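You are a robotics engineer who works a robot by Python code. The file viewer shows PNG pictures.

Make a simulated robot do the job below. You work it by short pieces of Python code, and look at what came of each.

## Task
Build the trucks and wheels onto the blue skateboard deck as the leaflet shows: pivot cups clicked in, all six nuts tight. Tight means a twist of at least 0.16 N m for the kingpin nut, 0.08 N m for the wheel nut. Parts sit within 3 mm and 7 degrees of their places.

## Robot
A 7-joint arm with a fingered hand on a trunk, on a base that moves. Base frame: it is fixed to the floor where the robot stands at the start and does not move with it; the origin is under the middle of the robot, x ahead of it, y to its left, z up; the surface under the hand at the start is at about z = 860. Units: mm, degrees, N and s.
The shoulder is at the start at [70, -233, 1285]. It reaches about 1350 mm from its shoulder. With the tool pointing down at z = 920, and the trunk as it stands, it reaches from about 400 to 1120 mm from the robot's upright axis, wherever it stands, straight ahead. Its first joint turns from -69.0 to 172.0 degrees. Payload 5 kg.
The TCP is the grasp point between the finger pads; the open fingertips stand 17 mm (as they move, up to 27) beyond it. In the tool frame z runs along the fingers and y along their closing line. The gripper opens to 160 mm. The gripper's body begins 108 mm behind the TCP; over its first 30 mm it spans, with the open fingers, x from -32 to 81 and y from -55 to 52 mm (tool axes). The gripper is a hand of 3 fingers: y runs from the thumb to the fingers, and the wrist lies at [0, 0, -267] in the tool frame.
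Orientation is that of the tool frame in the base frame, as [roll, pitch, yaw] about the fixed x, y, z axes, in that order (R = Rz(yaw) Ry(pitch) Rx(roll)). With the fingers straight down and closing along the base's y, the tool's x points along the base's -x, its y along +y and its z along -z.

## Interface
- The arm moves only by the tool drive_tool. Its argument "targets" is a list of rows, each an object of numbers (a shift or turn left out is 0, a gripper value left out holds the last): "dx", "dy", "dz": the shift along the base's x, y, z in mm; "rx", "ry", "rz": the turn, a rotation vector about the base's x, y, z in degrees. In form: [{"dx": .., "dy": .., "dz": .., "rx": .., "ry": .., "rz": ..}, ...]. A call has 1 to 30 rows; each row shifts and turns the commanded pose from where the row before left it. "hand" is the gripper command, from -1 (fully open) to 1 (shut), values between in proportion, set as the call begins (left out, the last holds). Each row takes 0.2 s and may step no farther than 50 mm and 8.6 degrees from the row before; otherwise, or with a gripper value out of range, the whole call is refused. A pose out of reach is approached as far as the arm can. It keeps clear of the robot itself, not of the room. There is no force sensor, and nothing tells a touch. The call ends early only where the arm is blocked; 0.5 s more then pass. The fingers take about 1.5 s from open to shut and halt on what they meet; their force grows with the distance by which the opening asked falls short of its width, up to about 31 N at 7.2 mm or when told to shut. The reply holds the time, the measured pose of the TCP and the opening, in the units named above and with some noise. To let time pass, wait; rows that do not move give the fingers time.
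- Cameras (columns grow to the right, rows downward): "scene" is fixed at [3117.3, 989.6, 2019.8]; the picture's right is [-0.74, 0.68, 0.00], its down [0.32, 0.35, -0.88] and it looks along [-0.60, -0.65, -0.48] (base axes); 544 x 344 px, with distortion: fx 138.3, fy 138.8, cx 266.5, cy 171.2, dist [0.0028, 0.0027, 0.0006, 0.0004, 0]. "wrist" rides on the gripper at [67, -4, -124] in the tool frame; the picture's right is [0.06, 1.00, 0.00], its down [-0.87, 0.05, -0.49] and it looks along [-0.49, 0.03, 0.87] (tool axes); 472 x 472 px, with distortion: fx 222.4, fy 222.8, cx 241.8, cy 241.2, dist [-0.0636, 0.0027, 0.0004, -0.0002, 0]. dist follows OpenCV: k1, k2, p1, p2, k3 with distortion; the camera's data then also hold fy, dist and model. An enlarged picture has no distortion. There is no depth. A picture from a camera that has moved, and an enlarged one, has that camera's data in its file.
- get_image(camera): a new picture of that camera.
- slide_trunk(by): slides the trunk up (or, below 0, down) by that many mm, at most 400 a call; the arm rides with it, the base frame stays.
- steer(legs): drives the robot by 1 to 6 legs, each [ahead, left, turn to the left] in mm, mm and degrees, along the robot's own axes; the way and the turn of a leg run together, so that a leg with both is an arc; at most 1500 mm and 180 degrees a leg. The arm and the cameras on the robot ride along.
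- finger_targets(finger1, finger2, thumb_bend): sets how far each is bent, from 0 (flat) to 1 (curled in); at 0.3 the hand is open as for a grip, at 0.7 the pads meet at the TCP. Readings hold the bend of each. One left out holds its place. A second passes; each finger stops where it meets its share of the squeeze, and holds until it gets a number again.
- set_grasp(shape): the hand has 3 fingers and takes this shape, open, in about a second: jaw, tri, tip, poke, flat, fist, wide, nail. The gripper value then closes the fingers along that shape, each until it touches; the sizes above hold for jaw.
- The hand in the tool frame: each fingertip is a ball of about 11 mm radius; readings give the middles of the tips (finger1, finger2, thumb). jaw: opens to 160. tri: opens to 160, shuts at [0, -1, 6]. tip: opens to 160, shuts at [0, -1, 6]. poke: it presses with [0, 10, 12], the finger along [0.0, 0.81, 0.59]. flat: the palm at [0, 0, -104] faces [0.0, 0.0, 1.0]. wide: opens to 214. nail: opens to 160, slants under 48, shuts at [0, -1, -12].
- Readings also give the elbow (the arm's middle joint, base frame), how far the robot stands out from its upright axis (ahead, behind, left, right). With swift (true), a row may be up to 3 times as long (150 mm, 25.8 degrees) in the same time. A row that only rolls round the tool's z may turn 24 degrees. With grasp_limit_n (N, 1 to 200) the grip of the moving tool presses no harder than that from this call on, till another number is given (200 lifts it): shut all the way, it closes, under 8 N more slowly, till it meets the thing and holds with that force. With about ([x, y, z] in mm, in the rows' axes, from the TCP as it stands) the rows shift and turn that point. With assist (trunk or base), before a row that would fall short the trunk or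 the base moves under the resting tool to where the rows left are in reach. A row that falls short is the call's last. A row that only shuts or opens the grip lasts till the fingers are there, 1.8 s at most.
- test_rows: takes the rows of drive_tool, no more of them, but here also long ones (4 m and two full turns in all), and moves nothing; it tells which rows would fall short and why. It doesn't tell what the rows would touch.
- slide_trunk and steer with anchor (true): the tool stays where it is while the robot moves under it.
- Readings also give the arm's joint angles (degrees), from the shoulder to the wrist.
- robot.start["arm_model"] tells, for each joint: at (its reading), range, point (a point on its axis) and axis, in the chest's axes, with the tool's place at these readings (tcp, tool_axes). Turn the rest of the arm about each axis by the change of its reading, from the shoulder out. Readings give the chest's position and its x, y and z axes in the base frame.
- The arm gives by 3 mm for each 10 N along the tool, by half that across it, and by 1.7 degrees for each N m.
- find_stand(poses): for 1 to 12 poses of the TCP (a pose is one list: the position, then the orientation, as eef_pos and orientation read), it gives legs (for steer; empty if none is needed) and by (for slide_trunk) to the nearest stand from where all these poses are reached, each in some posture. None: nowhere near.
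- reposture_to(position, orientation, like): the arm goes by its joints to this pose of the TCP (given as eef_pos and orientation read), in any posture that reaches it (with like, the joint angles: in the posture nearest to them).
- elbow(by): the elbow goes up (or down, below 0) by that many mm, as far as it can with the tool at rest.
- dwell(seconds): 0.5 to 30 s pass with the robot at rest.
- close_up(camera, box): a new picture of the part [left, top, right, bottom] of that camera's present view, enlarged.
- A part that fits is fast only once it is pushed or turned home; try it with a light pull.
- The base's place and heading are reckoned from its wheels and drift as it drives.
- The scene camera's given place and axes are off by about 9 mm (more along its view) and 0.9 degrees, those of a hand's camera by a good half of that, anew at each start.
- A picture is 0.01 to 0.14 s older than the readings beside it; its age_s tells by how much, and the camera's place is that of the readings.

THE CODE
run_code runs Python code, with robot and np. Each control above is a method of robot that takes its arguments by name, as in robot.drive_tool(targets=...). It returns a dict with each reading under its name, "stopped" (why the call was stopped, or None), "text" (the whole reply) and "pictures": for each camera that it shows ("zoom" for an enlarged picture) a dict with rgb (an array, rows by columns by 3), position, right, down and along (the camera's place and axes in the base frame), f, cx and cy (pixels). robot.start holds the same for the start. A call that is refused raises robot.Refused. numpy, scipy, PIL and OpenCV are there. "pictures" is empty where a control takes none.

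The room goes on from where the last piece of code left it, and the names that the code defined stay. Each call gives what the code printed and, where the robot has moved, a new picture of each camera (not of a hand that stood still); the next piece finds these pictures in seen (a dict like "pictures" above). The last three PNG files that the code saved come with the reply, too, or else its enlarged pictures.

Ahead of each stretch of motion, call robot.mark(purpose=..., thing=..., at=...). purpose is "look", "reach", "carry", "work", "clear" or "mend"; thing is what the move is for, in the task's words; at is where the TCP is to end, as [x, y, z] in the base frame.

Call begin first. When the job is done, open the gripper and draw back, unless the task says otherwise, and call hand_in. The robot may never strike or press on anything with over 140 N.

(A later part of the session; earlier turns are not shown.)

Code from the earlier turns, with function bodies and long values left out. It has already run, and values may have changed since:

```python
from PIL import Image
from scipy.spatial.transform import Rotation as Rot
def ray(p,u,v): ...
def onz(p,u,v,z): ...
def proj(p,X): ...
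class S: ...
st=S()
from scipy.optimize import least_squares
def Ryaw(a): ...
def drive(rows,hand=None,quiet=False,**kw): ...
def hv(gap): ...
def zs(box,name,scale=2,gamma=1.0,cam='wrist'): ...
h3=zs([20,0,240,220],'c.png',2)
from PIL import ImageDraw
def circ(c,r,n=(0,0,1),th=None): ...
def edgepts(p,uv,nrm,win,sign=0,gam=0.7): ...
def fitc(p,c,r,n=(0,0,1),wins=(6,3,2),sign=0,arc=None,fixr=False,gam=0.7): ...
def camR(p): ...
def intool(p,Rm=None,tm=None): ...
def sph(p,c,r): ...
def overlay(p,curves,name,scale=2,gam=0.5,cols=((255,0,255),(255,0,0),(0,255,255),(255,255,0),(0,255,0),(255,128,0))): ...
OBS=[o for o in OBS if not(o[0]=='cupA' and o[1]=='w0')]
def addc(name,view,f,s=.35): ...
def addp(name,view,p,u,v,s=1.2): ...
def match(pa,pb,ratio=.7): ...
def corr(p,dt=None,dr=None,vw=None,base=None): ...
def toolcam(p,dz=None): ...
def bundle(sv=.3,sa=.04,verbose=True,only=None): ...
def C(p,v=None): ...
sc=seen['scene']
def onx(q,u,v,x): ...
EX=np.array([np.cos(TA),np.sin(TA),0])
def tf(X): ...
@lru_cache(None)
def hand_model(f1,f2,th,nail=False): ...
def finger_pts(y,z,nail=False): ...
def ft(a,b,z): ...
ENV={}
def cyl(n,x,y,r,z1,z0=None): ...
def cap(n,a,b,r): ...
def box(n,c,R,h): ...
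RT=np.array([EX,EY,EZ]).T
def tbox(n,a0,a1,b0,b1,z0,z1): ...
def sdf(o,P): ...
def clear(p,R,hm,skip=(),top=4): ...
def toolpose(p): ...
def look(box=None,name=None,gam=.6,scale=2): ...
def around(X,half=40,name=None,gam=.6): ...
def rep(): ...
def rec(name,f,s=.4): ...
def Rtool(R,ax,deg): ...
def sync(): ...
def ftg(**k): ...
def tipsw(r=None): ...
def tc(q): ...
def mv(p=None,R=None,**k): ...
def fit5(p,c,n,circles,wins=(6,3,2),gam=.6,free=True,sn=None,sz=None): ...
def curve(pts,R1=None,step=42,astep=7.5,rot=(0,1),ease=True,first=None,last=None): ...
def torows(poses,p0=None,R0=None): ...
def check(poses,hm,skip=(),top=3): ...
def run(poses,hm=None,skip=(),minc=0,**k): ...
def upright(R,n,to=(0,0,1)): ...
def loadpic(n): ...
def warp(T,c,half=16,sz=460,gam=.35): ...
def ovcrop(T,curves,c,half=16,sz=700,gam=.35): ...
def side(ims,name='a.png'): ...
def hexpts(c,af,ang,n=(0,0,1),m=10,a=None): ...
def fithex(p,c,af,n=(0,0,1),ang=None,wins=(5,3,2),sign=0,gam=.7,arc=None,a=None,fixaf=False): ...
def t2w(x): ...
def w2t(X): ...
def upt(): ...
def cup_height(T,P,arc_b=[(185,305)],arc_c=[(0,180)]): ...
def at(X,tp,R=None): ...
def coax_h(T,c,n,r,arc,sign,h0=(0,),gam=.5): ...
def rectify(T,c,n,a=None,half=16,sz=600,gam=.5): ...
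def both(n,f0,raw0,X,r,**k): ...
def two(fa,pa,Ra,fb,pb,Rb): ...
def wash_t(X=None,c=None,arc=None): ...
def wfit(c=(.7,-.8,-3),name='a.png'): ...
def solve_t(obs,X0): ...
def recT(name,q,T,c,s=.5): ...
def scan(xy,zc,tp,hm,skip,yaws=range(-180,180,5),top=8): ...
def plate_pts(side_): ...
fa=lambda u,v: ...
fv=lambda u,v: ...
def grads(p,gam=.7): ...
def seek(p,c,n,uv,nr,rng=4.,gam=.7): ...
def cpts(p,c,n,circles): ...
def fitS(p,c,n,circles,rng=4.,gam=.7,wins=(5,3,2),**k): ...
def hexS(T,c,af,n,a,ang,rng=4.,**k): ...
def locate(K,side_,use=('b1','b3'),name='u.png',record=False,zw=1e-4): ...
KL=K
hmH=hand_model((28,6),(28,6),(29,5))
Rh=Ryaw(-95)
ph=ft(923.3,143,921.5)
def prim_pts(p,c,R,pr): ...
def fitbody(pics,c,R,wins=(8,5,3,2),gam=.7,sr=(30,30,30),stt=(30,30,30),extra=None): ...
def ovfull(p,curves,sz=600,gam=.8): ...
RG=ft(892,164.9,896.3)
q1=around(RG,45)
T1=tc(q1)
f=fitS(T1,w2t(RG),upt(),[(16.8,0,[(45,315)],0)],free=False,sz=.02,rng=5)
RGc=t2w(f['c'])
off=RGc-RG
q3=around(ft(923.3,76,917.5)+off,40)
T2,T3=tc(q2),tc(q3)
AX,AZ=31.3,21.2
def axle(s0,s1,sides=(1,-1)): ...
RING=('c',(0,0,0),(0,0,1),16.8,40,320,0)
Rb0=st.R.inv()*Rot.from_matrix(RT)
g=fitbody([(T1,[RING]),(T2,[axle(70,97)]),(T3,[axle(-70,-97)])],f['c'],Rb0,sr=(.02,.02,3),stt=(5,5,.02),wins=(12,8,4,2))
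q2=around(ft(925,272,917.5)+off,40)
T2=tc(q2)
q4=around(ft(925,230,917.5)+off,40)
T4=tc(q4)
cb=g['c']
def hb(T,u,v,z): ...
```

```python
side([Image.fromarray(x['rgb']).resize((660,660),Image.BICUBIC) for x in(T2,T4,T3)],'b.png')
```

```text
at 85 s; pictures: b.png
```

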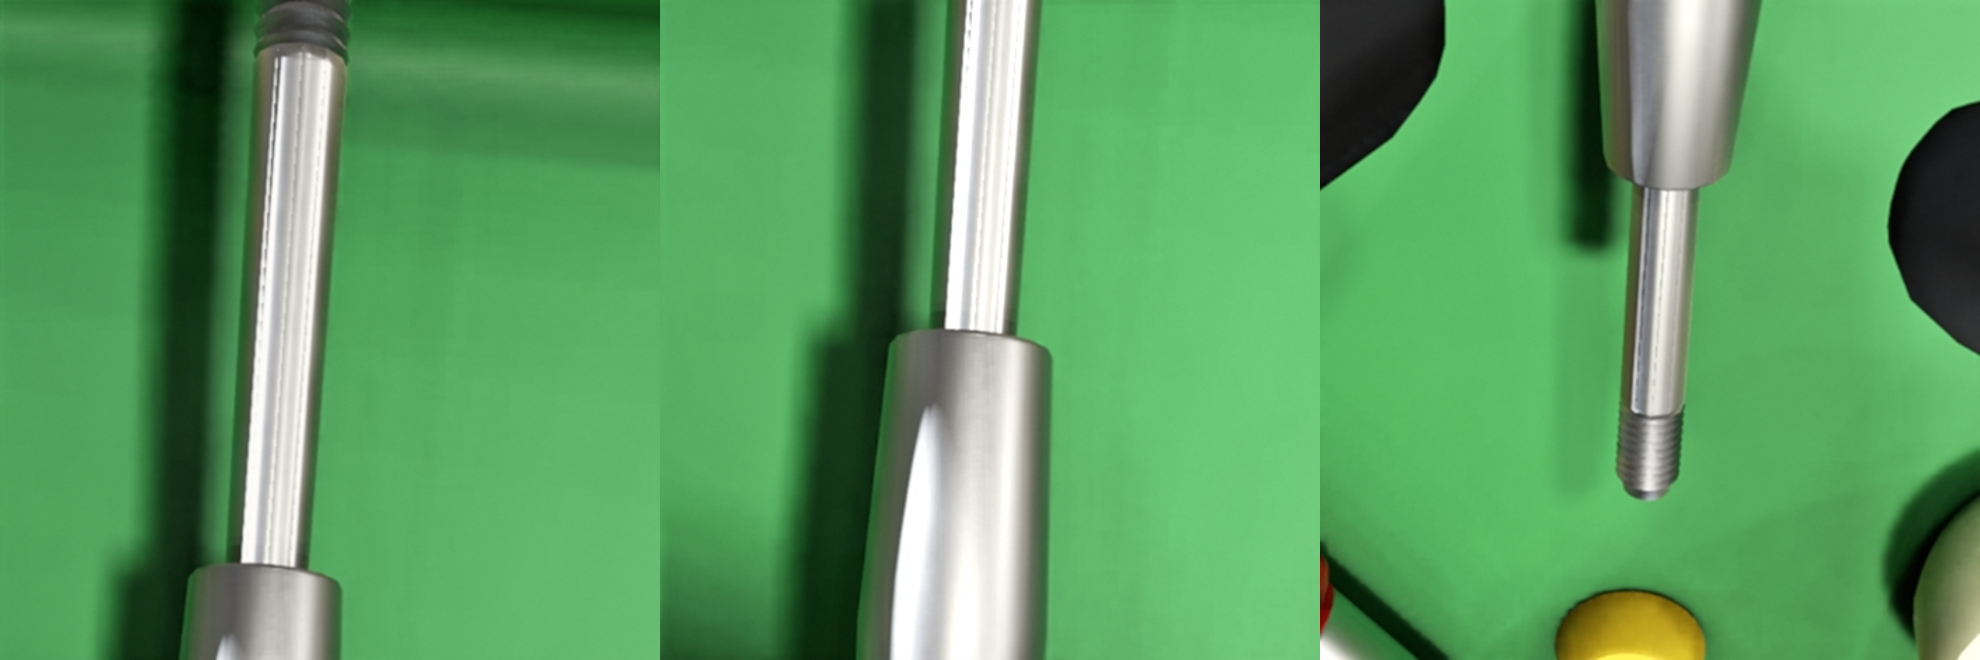

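```python
k=472/660
for n,T_,pts in(('thread+',T2,((254,40),(349,45))),('shoulder+',T4,((888-660,350),(1053-660,360))),('thread-',T3,((1617-1320,440),(1682-1320,445))),('shoulder-',T3,((1604-1320,158),(1732-1320,165)))):
    P=[hb(T_,u*k,v*k,AZ) for u,v in pts];print(n,(P[0]+P[1])/2,'width',np.linalg.norm(P[0]-P[1]))
print('end-',hb(T3,(1648-1320)*k,483*k,AZ))
# axle height from w3 (side view), given the axle's plane
H3=C(h3,'w3');ring3=onz(H3,*proj(h3,OBS[6][2]['c']),896.3) if OBS[6][0]=='ring1' else None;print(OBS[6][:2],ring3,tf(ring3))
for AXt in(32.5,33.5,34.5):
    out=[]
    for u,v in((300,452),(291,385),(230,8)):
        o,d=ray(H3,u,v);X=o+d*((ring3@EX+AXt)-o@EX)/(d@EX);out.append((tf(X-ring3)).round(1))
    print(AXt,out)
```

```text
thread+ [ 32.52 100.7   21.2 ] width 7.71672949625265
shoulder+ [32.66 65.62 21.2 ] width 14.398409594363098
thread- [  33.51 -104.48   21.2 ] width 7.917787132559303
shoulder- [ 33.31 -65.04  21.2 ] width 14.217253981808957
end- [  33.69 -110.78   21.2 ]
('ring1', 'w3') [902.97  86.62 896.3 ] [891.98 164.99 896.3 ]
32.5 [array([ 32.5, 104.8,  21. ]), array([32.5, 67.5, 19.7]), array([ 32.5, -65.3,  23.4])]
33.5 [array([ 33.5, 105.7,  18.8]), array([33.5, 68. , 17.4]), array([ 33.5, -66.2,  21.2])]
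34.5 [array([ 34.5, 106.7,  16.5]), array([34.5, 68.5, 15.2]), array([ 34.5, -67.1,  19. ])]
at 85 s; pictures: none, as the robot has not moved
```

```python
AX,AZ=33.0,20.6
ph=ft(890.86+AX,166.1-21,921.5)-Rh.apply([0,-.5,0])
run(curve([ph],step=20,last=6),hmH,skip=['body1','axle1'],minc=2)
RING=('c',(0,0,0),(0,0,1),16.62,45,315,0)
q1=around(RGc,60,'a.png',.7);T1=tc(q1)
f=fitS(T1,w2t(RGc),upt(),[(16.62,0,[(170,330)],0),(5.96,0,None,0)],free=False,rng=3);print('ring in tool',f['c'],f['res'])
```

```text
clear [(5.8, 'body2', 'f11', 3), (7.0, 'ring2', 'f12', 3), (8.4, 'ring1', 'th2', 3)] 4
t 85.7 cmd [933.49  63.98 921.5 ] meas-cmd [-1.65 -0.63 -0.9 ] rot [-0.   -0.06 -0.37] gap 34.4 q [94, 23, -116, 70, -68, 11, 144] 
ring in tool [ 20.9  -33.98  26.96] 0.28900885413049454
at 86 s; pictures: scene, wrist, a.png
```

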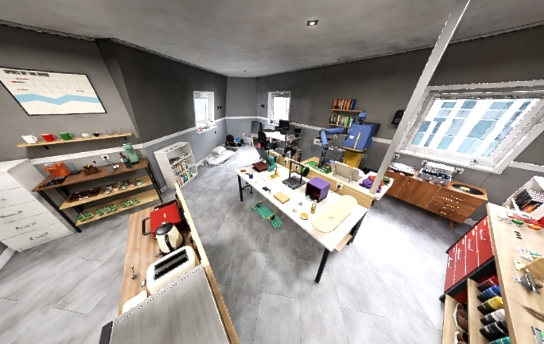

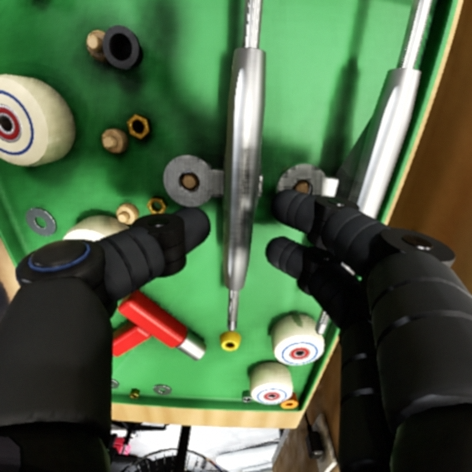

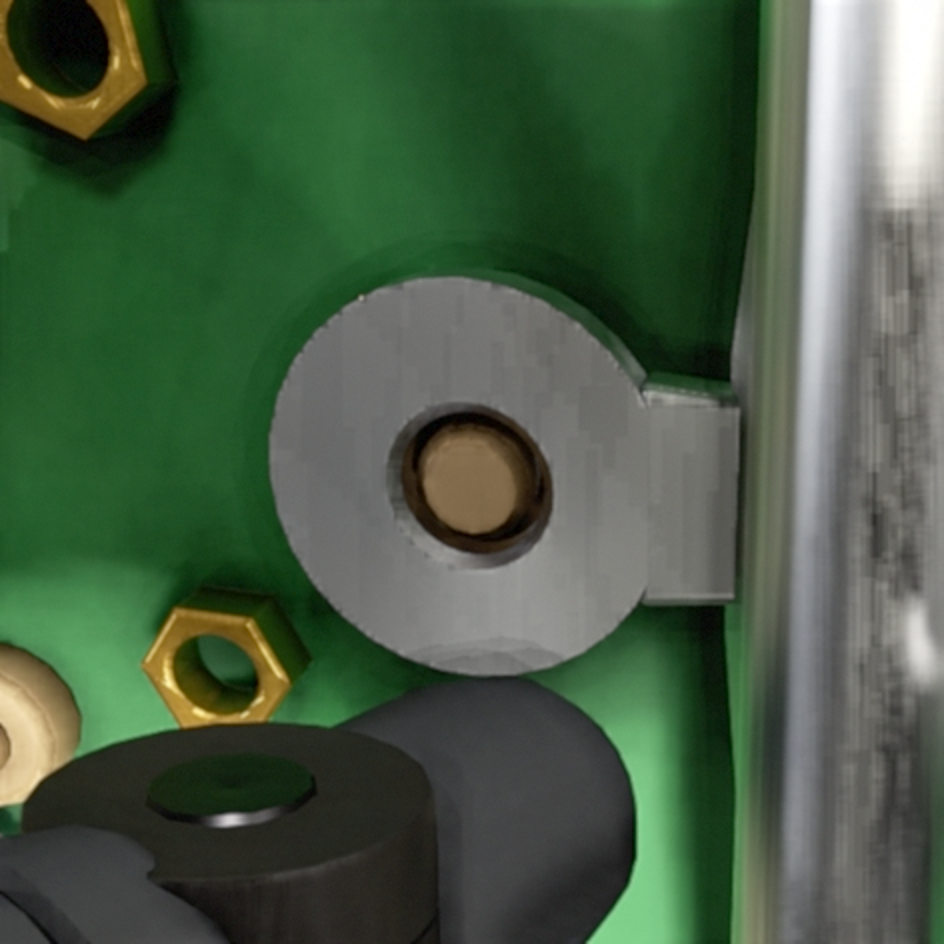

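```python
def hanger_fit(c,R,name='a.png',**k):
    pics=[]
    for X,half,prs in(((0,0,0),45,[('c',(0,0,0),(0,0,1),16.62,45,235,0),('c',(0,0,0),(0,0,1),6.65,60,330,0)]),
        ((AX,65,AZ),42,[('c',(AX,65.5,AZ),(0,1,0),7.2,205,335,0),('y',(AX,60,AZ),(AX,65,AZ),7.2,(1,-1),0)]),
        ((AX,-88,AZ),40,[('y',(AX,-100,AZ),(AX,-108,AZ),3.9,(1,-1),0),('c',(AX,-65.5,AZ),(0,1,0),7.2,200,340,0),('y',(AX,-60,AZ),(AX,-65,AZ),7.2,(1,-1),0)])):
        pics.append((tc(around(t2w(c+R.apply(X)),half)),prs))
    g=fitbody(pics,c,R,**k);side([ovfull(p,cv) for (p,_),cv in zip(pics,g['curves'])],name)
    print('hanger ring in tool',g['c'],'world',t2w(g['c']),'rpy',(st.R*g['R']).as_euler('xyz',degrees=True),round(g['res'],2),g['rs']);return g
Rb0=st.R.inv()*Rot.from_euler('z',-4.7,degrees=True)
g0=hanger_fit(f['c'],Rb0,sr=(3,3,3),wins=(8,5,3,2))
```

```text
hanger ring in tool [ 21.18 -34.25  26.06] world [901.21  88.07 895.44] rpy [ 1.05  1.2  -4.79] 0.69 [-1.01, -0.08, 0.25, 0.37, 0.42, -0.13, 1.24]
at 86 s; pictures: a.png
```

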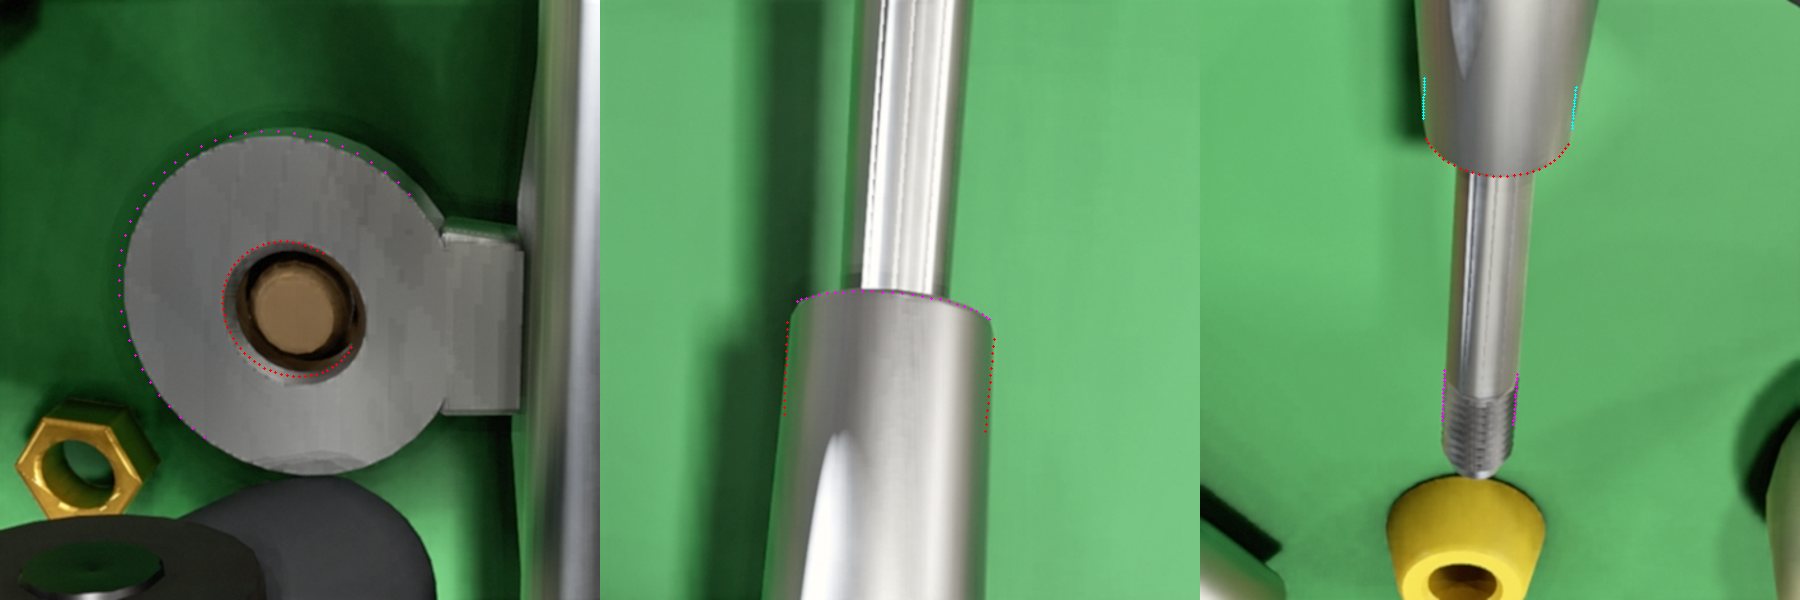

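```python
Tr=tc(around(t2w(g0['c']),45));Ts=tc(around(t2w(g0['c']+Rb0.apply((AX,65,AZ))),42));Tf=tc(around(t2w(g0['c']+Rb0.apply((AX,-88,AZ))),40))
fo=fitc(Tr,f['c'],16.6,n=upt(),wins=(6,3,2),arc=[(45,315)]);fi=fitc(Tr,fo['c'],6.7,n=upt(),wins=(3,2),arc=[(60,260)]);print(fo['c'],fo['r'],fo['res'],fi['c'],fi['r'],fi['res'])
SH=65.5
def axprims(SH,r=7.2): return [('c',(0,SH,0),(0,1,0),r,205,335,0),('y',(0,60,0),(0,65,0),r,(1,-1),0)],[('y',(0,-100,0),(0,-108,0),3.9,(1,-1),0),('c',(0,-SH,0),(0,1,0),r,200,340,0),('y',(0,-60,0),(0,-65,0),r,(1,-1),0)]
for SH,r_ in((65,7.2),(65.5,7.2),(66,7.2),(65.5,7.0),(65,7.0),(65,7.4)):
    pa_,pb2=axprims(SH,r_);ga=fitbody([(Ts,pa_),(Tf,pb2)],g0['c']+Rb0.apply((AX,0,AZ)),Rb0,sr=(.01,.01,3),wins=(6,3,2))
    print(SH,r_,Rb0.inv().apply(ga['c']-fo['c']),(st.R*ga['R']).as_euler('xyz',degrees=True),round(ga['res'],2),ga['rs'])
```

```text
[ 20.56 -34.19  26.96] 16.708099468609575 0.17056585030968857 [ 20.55 -34.2   26.96] 7.035094342056365 0.19738288662904016
65 7.2 [33.39  0.94 21.  ] [ 0.    0.   -4.86] 0.49 [-0.11, 0.91, -0.09, -0.19, 0.79]
65.5 7.2 [33.35  0.3  21.57] [ 0.    0.   -4.84] 0.54 [-0.07, 0.66, -0.19, -0.28, 0.09]
66 7.2 [33.35  0.66 21.38] [ 0.    0.   -4.84] 0.57 [0.05, 0.85, -0.15, -1.12, 0.45]
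65.5 7.0 [33.22  0.49 21.08] [ 0.   -0.   -4.76] 0.48 [-0.03, -0.33, -0.14, -1.35, 0.79]
65 7.0 [33.25  0.94 21.29] [ 0.   -0.   -4.78] 0.38 [-0.06, 0.01, -0.15, -0.03, 0.78]
65 7.4 [33.35  0.95 20.74] [-0.    0.   -4.83] 0.5 [-0.09, -0.35, 0.03, -0.35, -0.27]
at 86 s; pictures: 354_zoom.png, 356_zoom.png, 358_zoom.png
```

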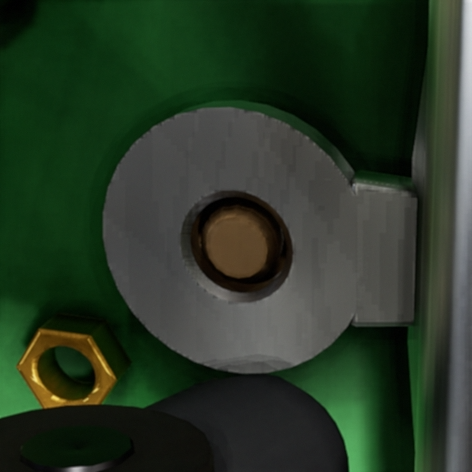

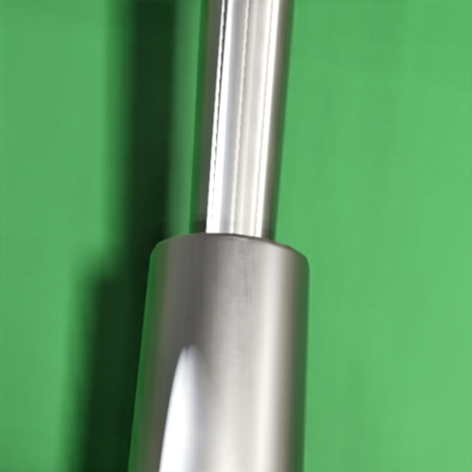

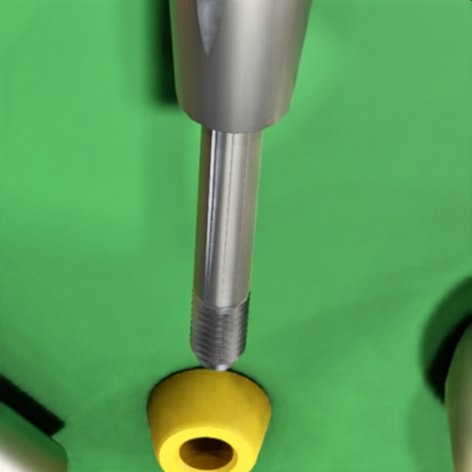

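```python
AX,AZ,SH=32.9,19.5,65.0
def hanger_fit(c,R,name='a.png',**k):
    pics=[]
    for X,half,prs in(((0,0,0),45,[('c',(0,0,0),(0,0,1),16.5,45,235,0),('c',(0,0,0),(0,0,1),6.95,170,330,0)]),
        ((AX,65,AZ),42,[('c',(AX,SH,AZ),(0,1,0),7.1,205,335,0),('y',(AX,60,AZ),(AX,64.5,AZ),7.1,(1,-1),0)]),
        ((AX,-88,AZ),40,[('y',(AX,-100,AZ),(AX,-108,AZ),3.9,(1,-1),0),('c',(AX,-SH,AZ),(0,1,0),7.1,200,340,0),('y',(AX,-60,AZ),(AX,-64.5,AZ),7.1,(1,-1),0)])):
        pics.append((tc(around(t2w(c+R.apply(X)),half)),prs))
    g=fitbody(pics,c,R,**k);side([ovfull(p,cv) for (p,_),cv in zip(pics,g['curves'])],name)
    print('hanger ring in tool',g['c'],'world',t2w(g['c']),'rpy',(st.R*g['R']).as_euler('xyz',degrees=True),round(g['res'],2),g['rs']);return g
g0=hanger_fit([21.1,-33.75,25.1],Rb0,sr=(3,3,3),wins=(4,3,2),name='b.png')
r=drive([{}],hand=1,grasp_limit_n=200)
robot.mark(purpose='carry',thing='hanger',at=[650,496,995])
run([(st.p+[0,0,d],st.R) for d in(3,8,15,25,40)]);print(st.last['fingertips'])
g=hanger_fit(g0['c'],g0['R'],sr=(5,5,5),wins=(16,10,6,3,2),name='c.png')
```

```text
hanger ring in tool [ 21.24 -33.54  24.21] world [901.92  88.06 897.29] rpy [ 0.8  -0.66 -4.84] 0.39 [-0.06, -0.3, 0.0, 0.64, -0.1, -1.15, 0.71]
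t 87.0 pos [933.4, 63.5, 920.5] ori [179.9, 0.1, 84.7] gap 12.0 stop None
  q [94.0, 22.8, -116.1, 69.9, -67.9, 11.2, 143.8] tips [[15.5, 15.7, 7.3], [-14.5, 17.3, 5.4], [-0.1, -18.2, 4.9]] bend [0.67, 0.67, 0.67]
  cmd [933.49  63.98 921.5 ] [180.   0.  85.]
t 88.5 cmd [933.49  63.98 961.5 ] meas-cmd [-1.98 -0.38  0.53] rot [-0.11 -0.11 -0.32] gap 12.5 q [96, 24, -115, 72, -71, 12, 144] 
[[14.7, 16.6, 6.1], [-14.5, 15.2, 5.5], [0.0, -17.3, 3.6]]
hanger ring in tool [ 21.46 -33.76  23.14] world [901.73  88.31 938.36] rpy [ 1.01  0.44 -4.7 ] 0.51 [-0.33, 0.44, 0.98, 0.05, 0.27, -0.16, 1.58]
at 89 s; pictures: scene, wrist, b.png, c.png
```

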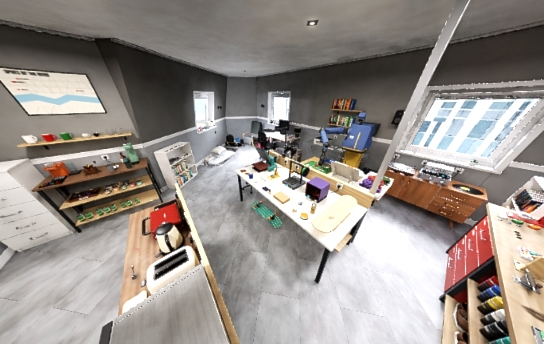

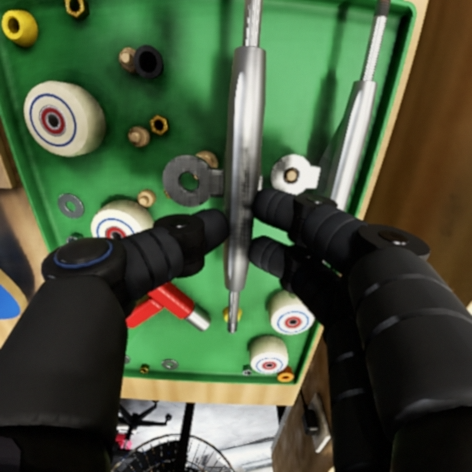

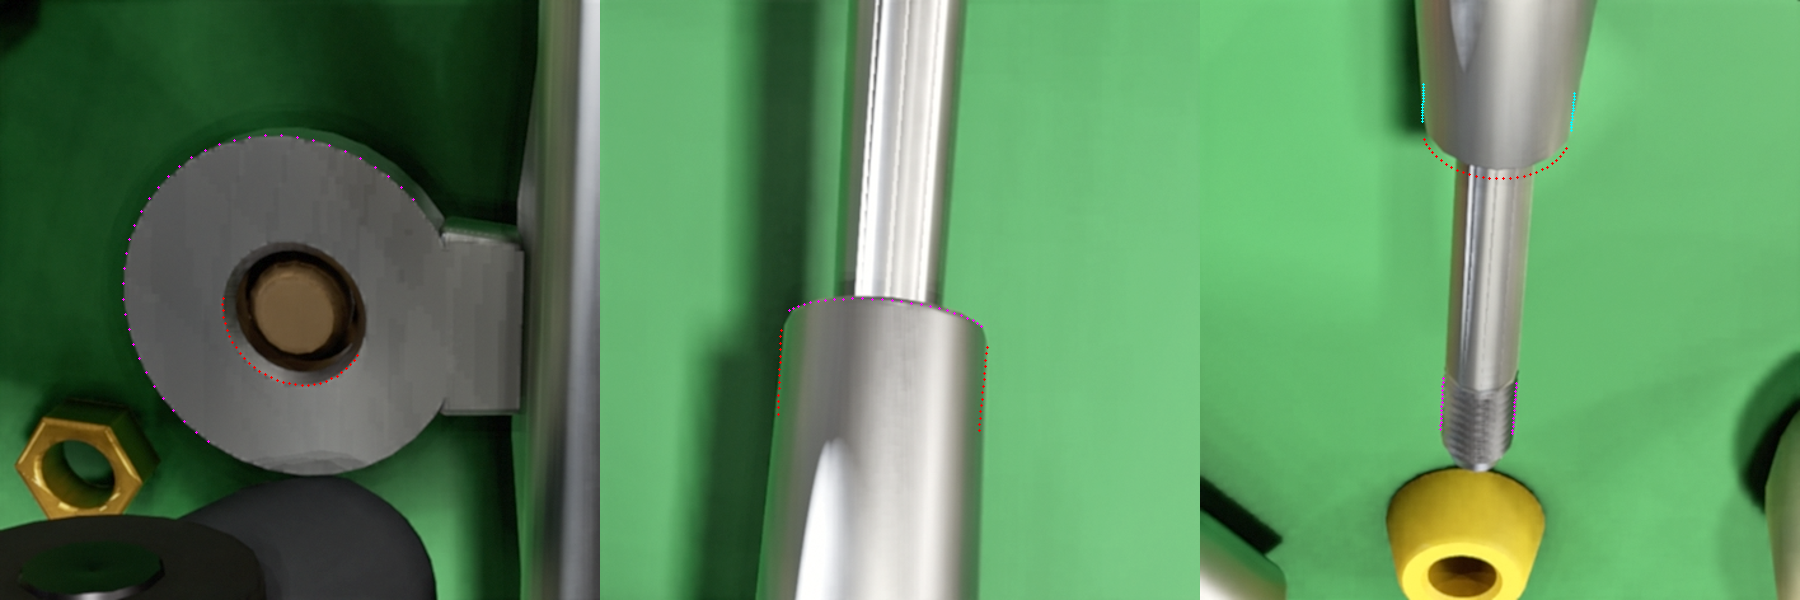

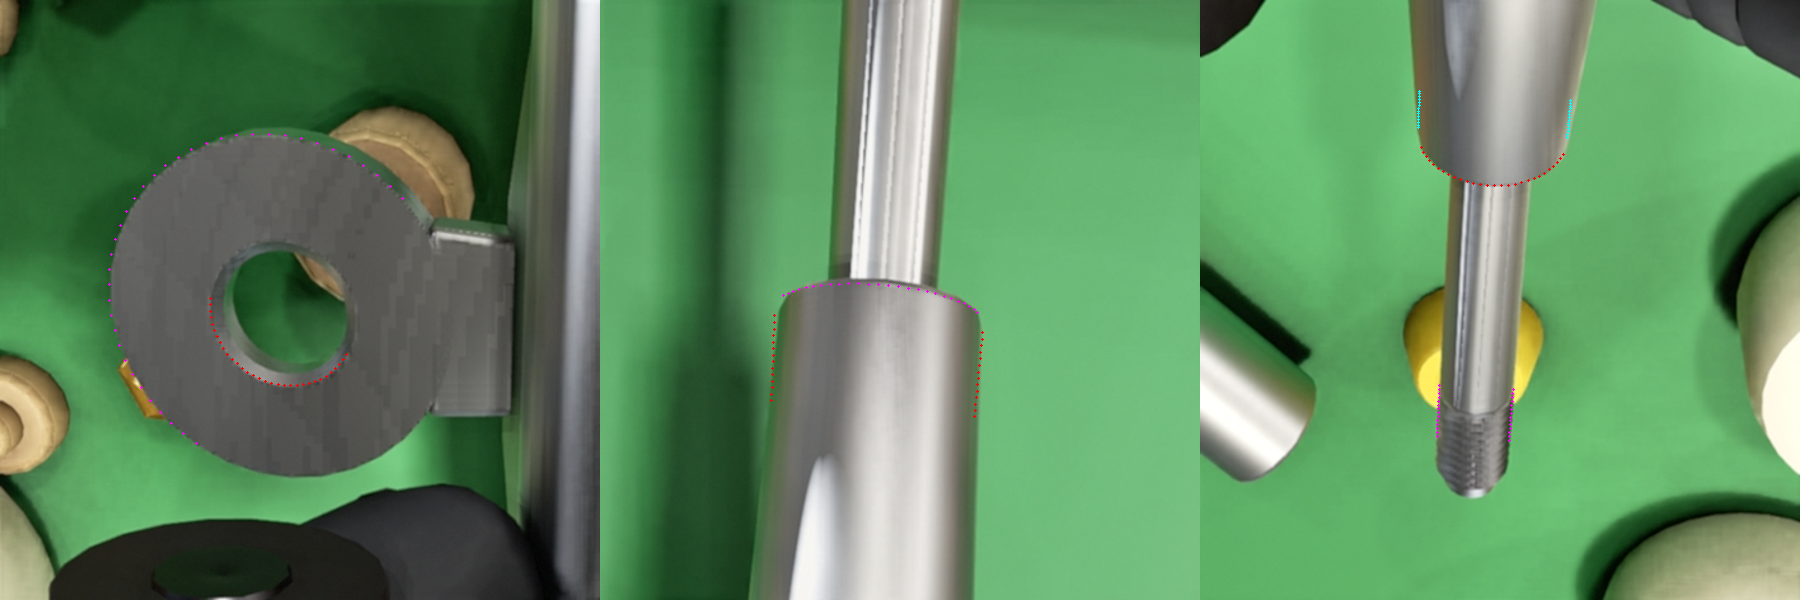

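```python
for n in('axle1','body1','ring1'): del ENV[n]
cyl('post1',902,87.5,10,896)
def with_part(hm,pts):
    return hm[0]+['part']*len(pts),np.vstack([hm[1],np.array(pts,float)])
def hanger_sph(c,R):
    P=[(AX,y,AZ,4.2 if abs(y)>66 else 10) for y in range(-108,109,9)]+[(x,y,-3,5) for x,y in((0,12),(0,-12),(-12,0),(12,0),(9,9),(-9,9),(9,-9),(-9,-9))]+[(41,0,z,5) for z in(-20,-10,0)]+[(AX,y,3,9) for y in(-15,0,15)]
    P=np.array(P,float);return np.c_[c+R.apply(P[:,:3]),P[:,3]]
hc,hR=np.array([21.2,-33.9,24.2]),g['R']*Rot.from_euler('xy',[-.8,0],degrees=True)
hmHH=with_part(hand_model((16,6),(16,6),(17.5,4)),hanger_sph(hc,hR))
RhL=Rot.from_euler('z',85,degrees=True);R1=RhL*hR.inv();p1=at(KL+[0,0,6+14],hc,R1);print(p1,R1.as_euler('xyz',degrees=True))
run(curve([[890,80,1010],[740,320,1085],p1+[8,-20,18],p1],R1,rot=(.1,.9),last=10),hmHH,minc=4)
g=hanger_fit(hc,hR,sr=(5,5,5),wins=(10,6,3,2),name='c.png')
q=around(KL+[0,15,-30],75,'a.png',.8)
```

```text
[ 651.68  494.69 1041.17] [179.56   0.21 174.7 ]
clear [(12.8, 'kingL', 'part', 16), (26.2, 'ring2', 'part', 0), (26.5, 'easel', 'part', 1)] 17
t 92.6 cmd [ 651.68  494.69 1041.17] meas-cmd [-1.37  0.05 -1.19] rot [ 0.17  0.08 -0.29] gap 12.4 q [107, -4, -112, 96, -64, 14, 106] 
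hanger ring in tool [ 21.35 -33.63  23.15] world [ 627.42  463.35 1017.68] rpy [ 0.74  0.15 84.98] 0.57 [-0.37, -0.08, 0.22, -0.16, 0.22, -0.25, 2.07]
at 93 s; pictures: scene, wrist, c.png, a.png
```

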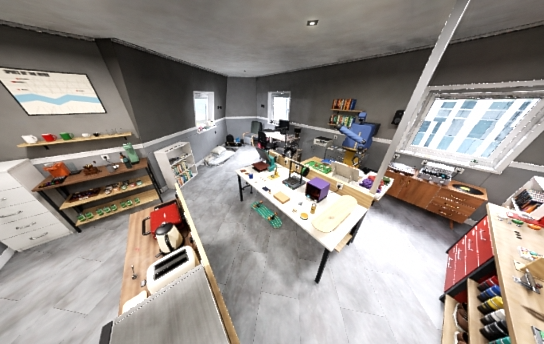

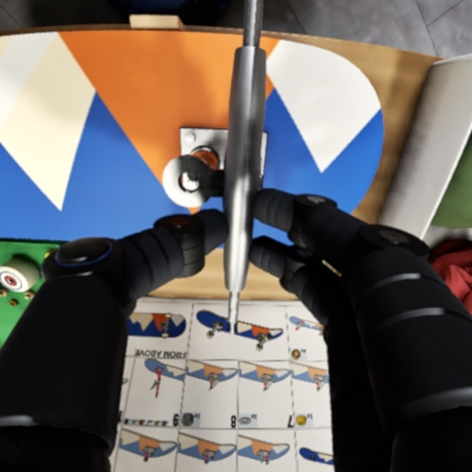

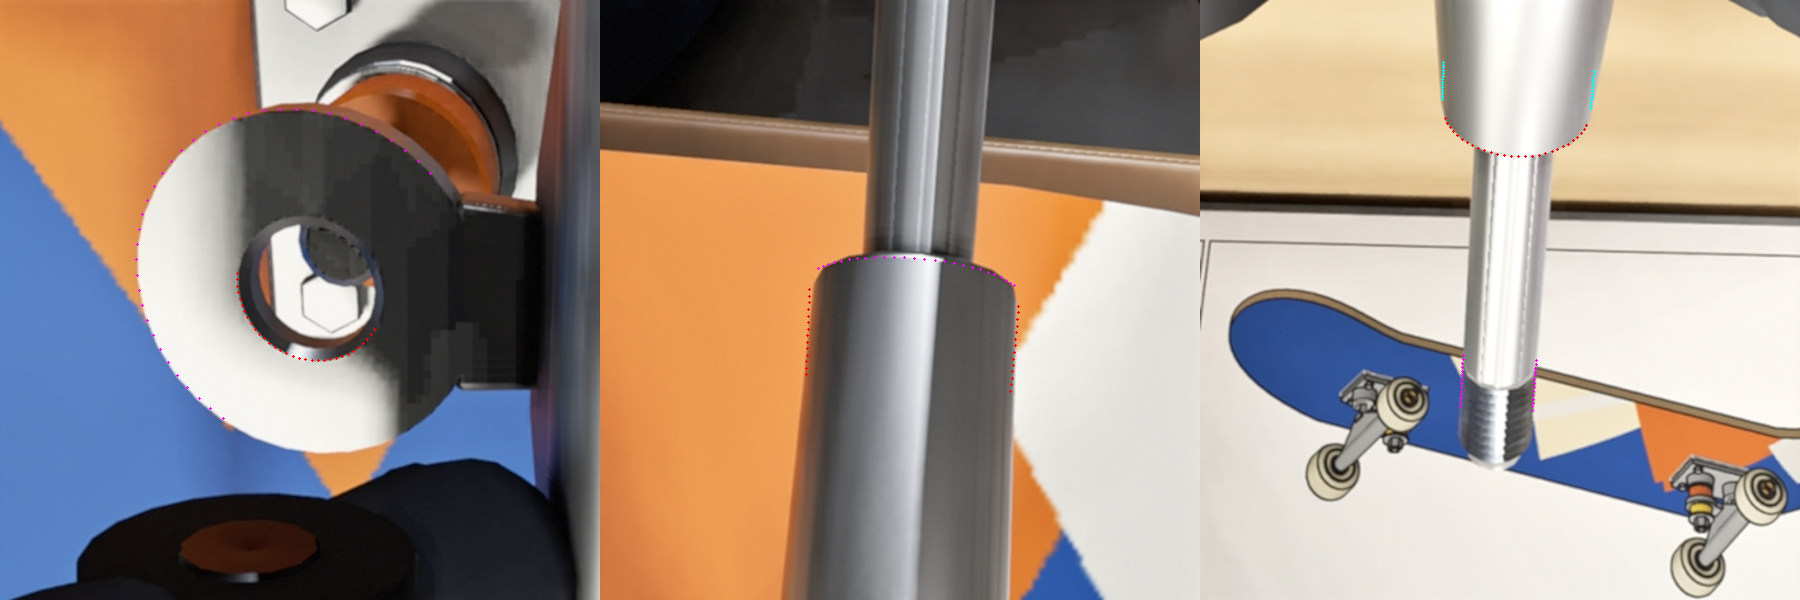

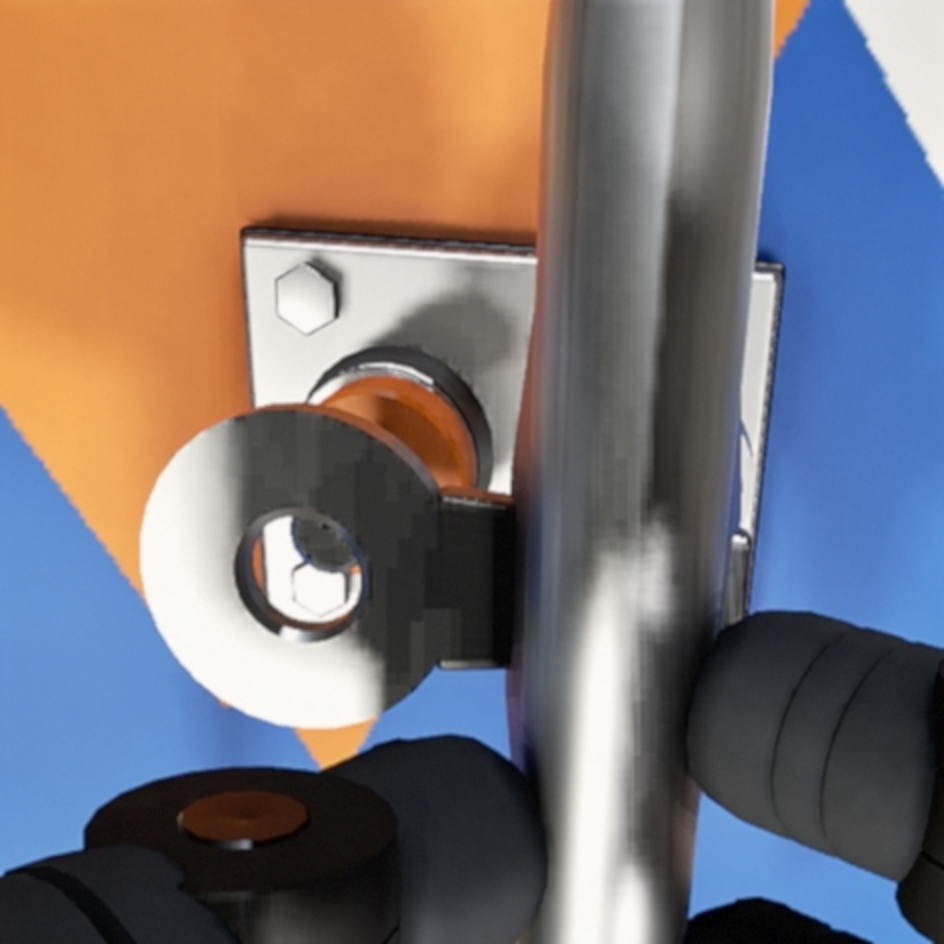

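```python
K=locate(KL,'L',('b1','b3'))
q=around(K,40);T=tc(q)
k=fitS(T,w2t(K),upt(),[(4.75,-1,[(60,200)],0)],rng=3,free=False,sz=.02);print('pin',t2w(k['c']),k['res'])
side([ovcrop(T,k['curves']+[proj(T,circ(w2t(K)-upt(),4.75,upt()))],k['c'],12,700,.7)])
```

```text
b1 49 25.1 ; b3 44 24.9 ; kingpin top [627.62 462.7  999.85] [0.06, 0.06]
pin [627.02 463.07 999.85] 0.20803314392239777
at 93 s; pictures: u.png, a.png
```

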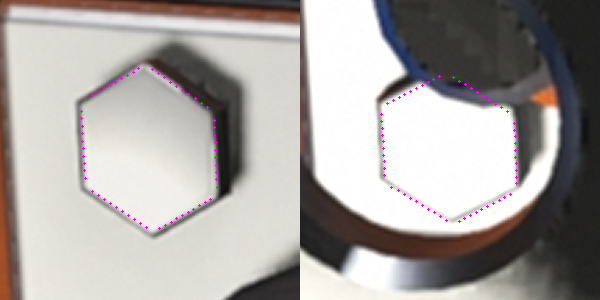

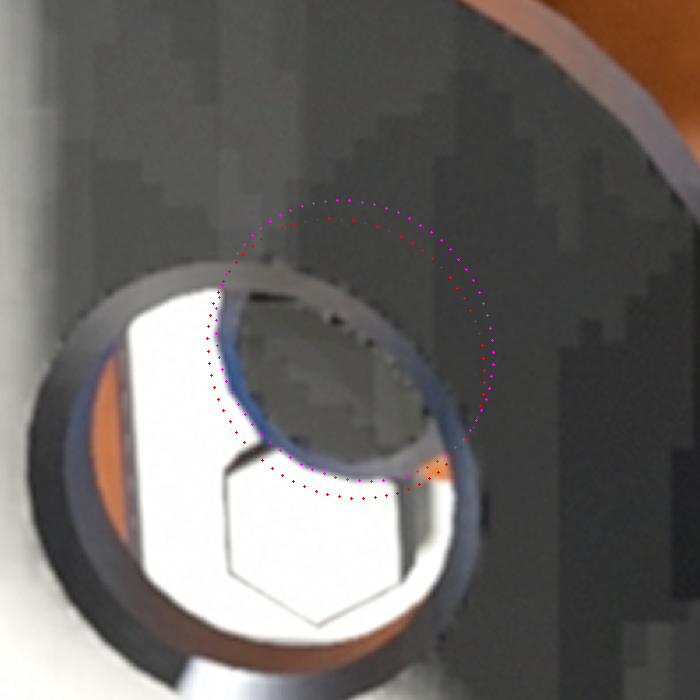

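```python
p0=st.p+[0,-.4,0]
run([(p0-[0,0,d],st.R) for d in(6,11,15,19,24,29,33,36,39,42)])
g=hanger_fit(g['c'],g['R'],sr=(5,5,5),wins=(10,6,3,2),name='c.png')
q=around(KL+[0,15,-30],75,'a.png',.8)
uv=proj(sc,[628,490,980]);g3=zs([uv[0]-5,uv[1]-4,uv[0]+5,uv[1]+4],'b.png',2,0.7,cam='scene')
```

```text
t 94.8 cmd [651.68 494.29 999.17] meas-cmd [-1.17  0.86  0.8 ] rot [ 0.32  0.26 -0.37] gap 12.4 q [104, -5, -114, 95, -63, 12, 105] 
hanger ring in tool [ 21.83 -33.52  22.97] world [626.95 463.1  975.86] rpy [ 1.26 -0.13 84.99] 0.64 [-1.12, 0.36, 0.12, -0.09, 0.28, -0.29, 2.19]
at 95 s; pictures: scene, wrist, c.png, a.png, b.png
```

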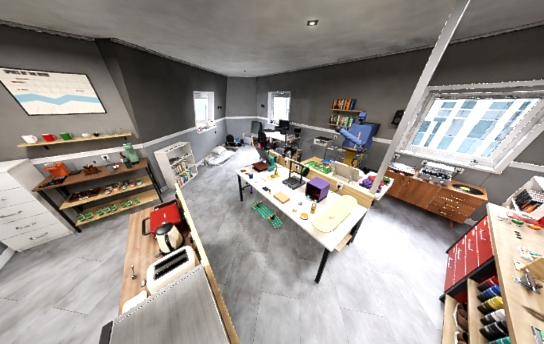

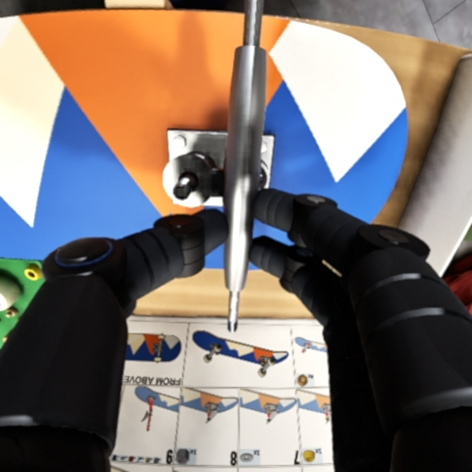

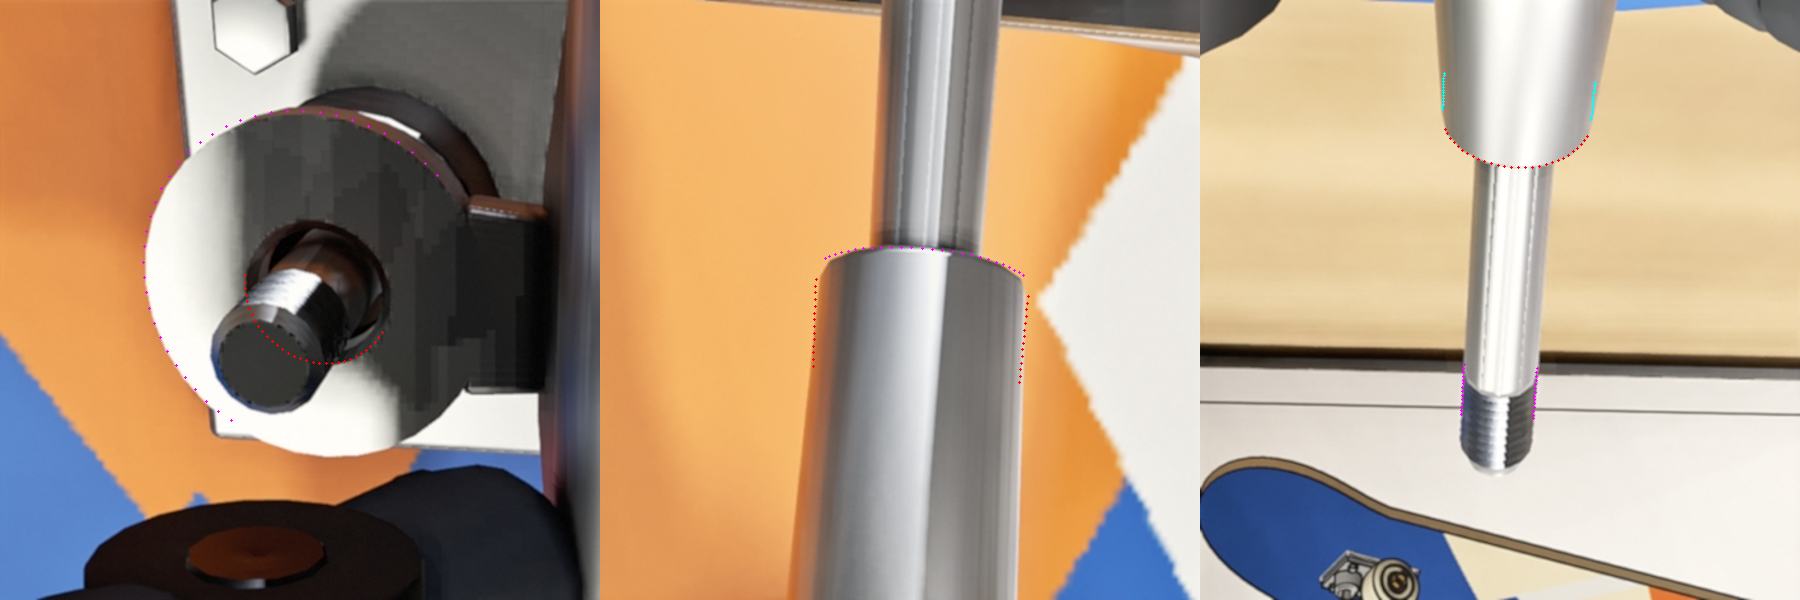

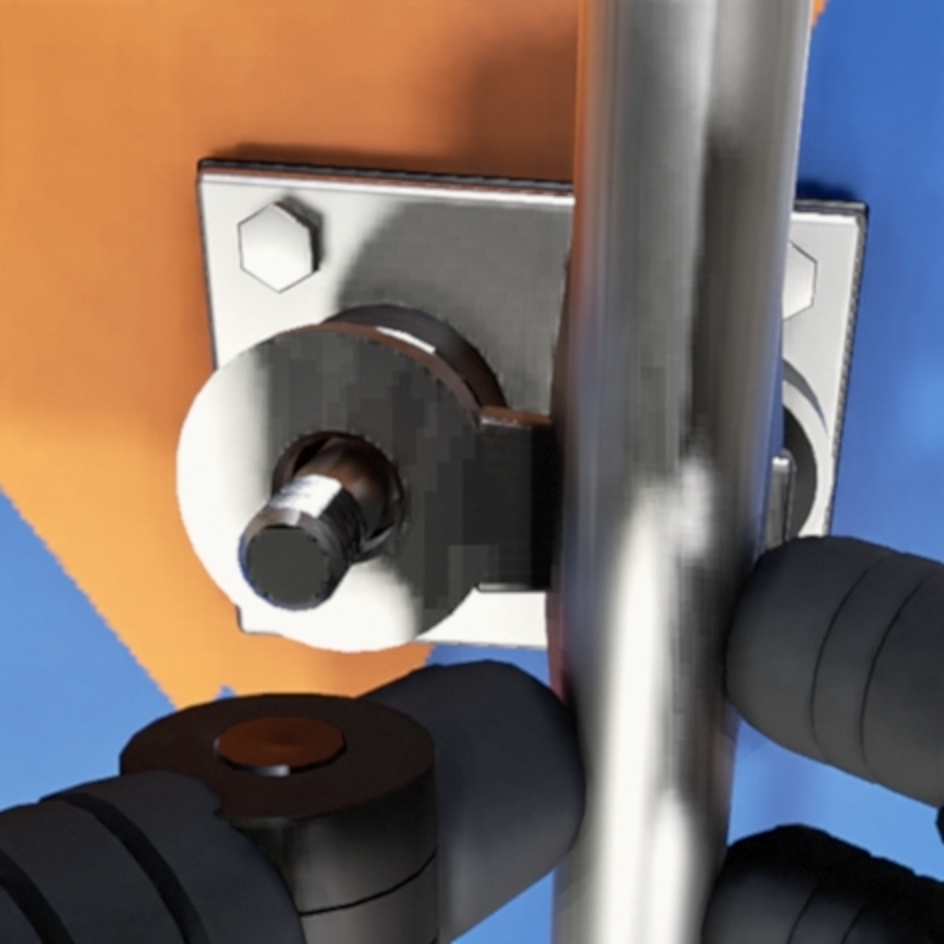

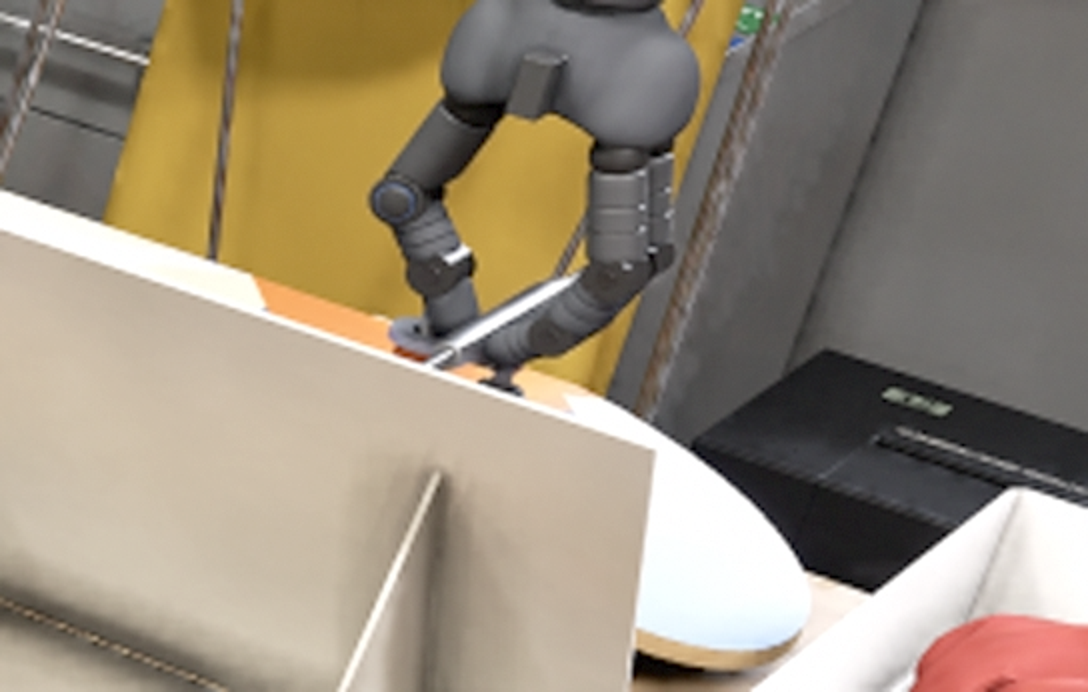

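```python
p0=st.p.copy()
run([(p0-[0,0,d],st.R) for d in(2.5,5,7)])
g=hanger_fit(g['c'],g['R'],sr=(5,5,5),wins=(6,3,2),name='c.png')
def bolt1(K,side_,n='b1'):
    pp=plate_pts(side_);q=around(K+pp[n],40);T=tc(q);b=hexS(T,w2t(K+pp[n]),7.9,upt(),st.R.inv().apply([1,0,0]),25,wins=(4,2,1.5),fixaf=True);return T,b['c'],pp[n]
Tb,cb_,of=bolt1(K,'L');q=around(K,40);T=tc(q);k=fitS(T,w2t(K),upt(),[(4.75,-1,[(40,200)],0)],rng=3,free=False,sz=.02)
K2,res=solve_t([(Tb,cb_,of),(T,k['c'],np.zeros(3))],K);print('pin top',K2,res,'ring below pin top',K2[2]-t2w(g['c'])[2],st.last['fingertips'])
```

```text
t 95.8 cmd [651.68 494.29 992.17] meas-cmd [-0.07 -1.22  5.39] rot [ 0.34  0.26 -0.49] gap 12.7 q [104, -5, -114, 94, -63, 12, 105] 
hanger ring in tool [ 22.18 -33.52  21.8 ] world [626.59 463.13 970.03] rpy [ 3.07  0.28 84.96] 0.63 [-0.09, -0.14, 1.24, 0.32, 0.2, -0.18, 2.31]
pin top [ 625.91  464.76 1000.86] [0.21, 0.21] ring below pin top 30.831793076729127 [[14.7, 16.6, 6.1], [-14.5, 15.2, 5.5], [0.0, -17.3, 3.6]]
at 96 s; pictures: scene, wrist, c.png
```

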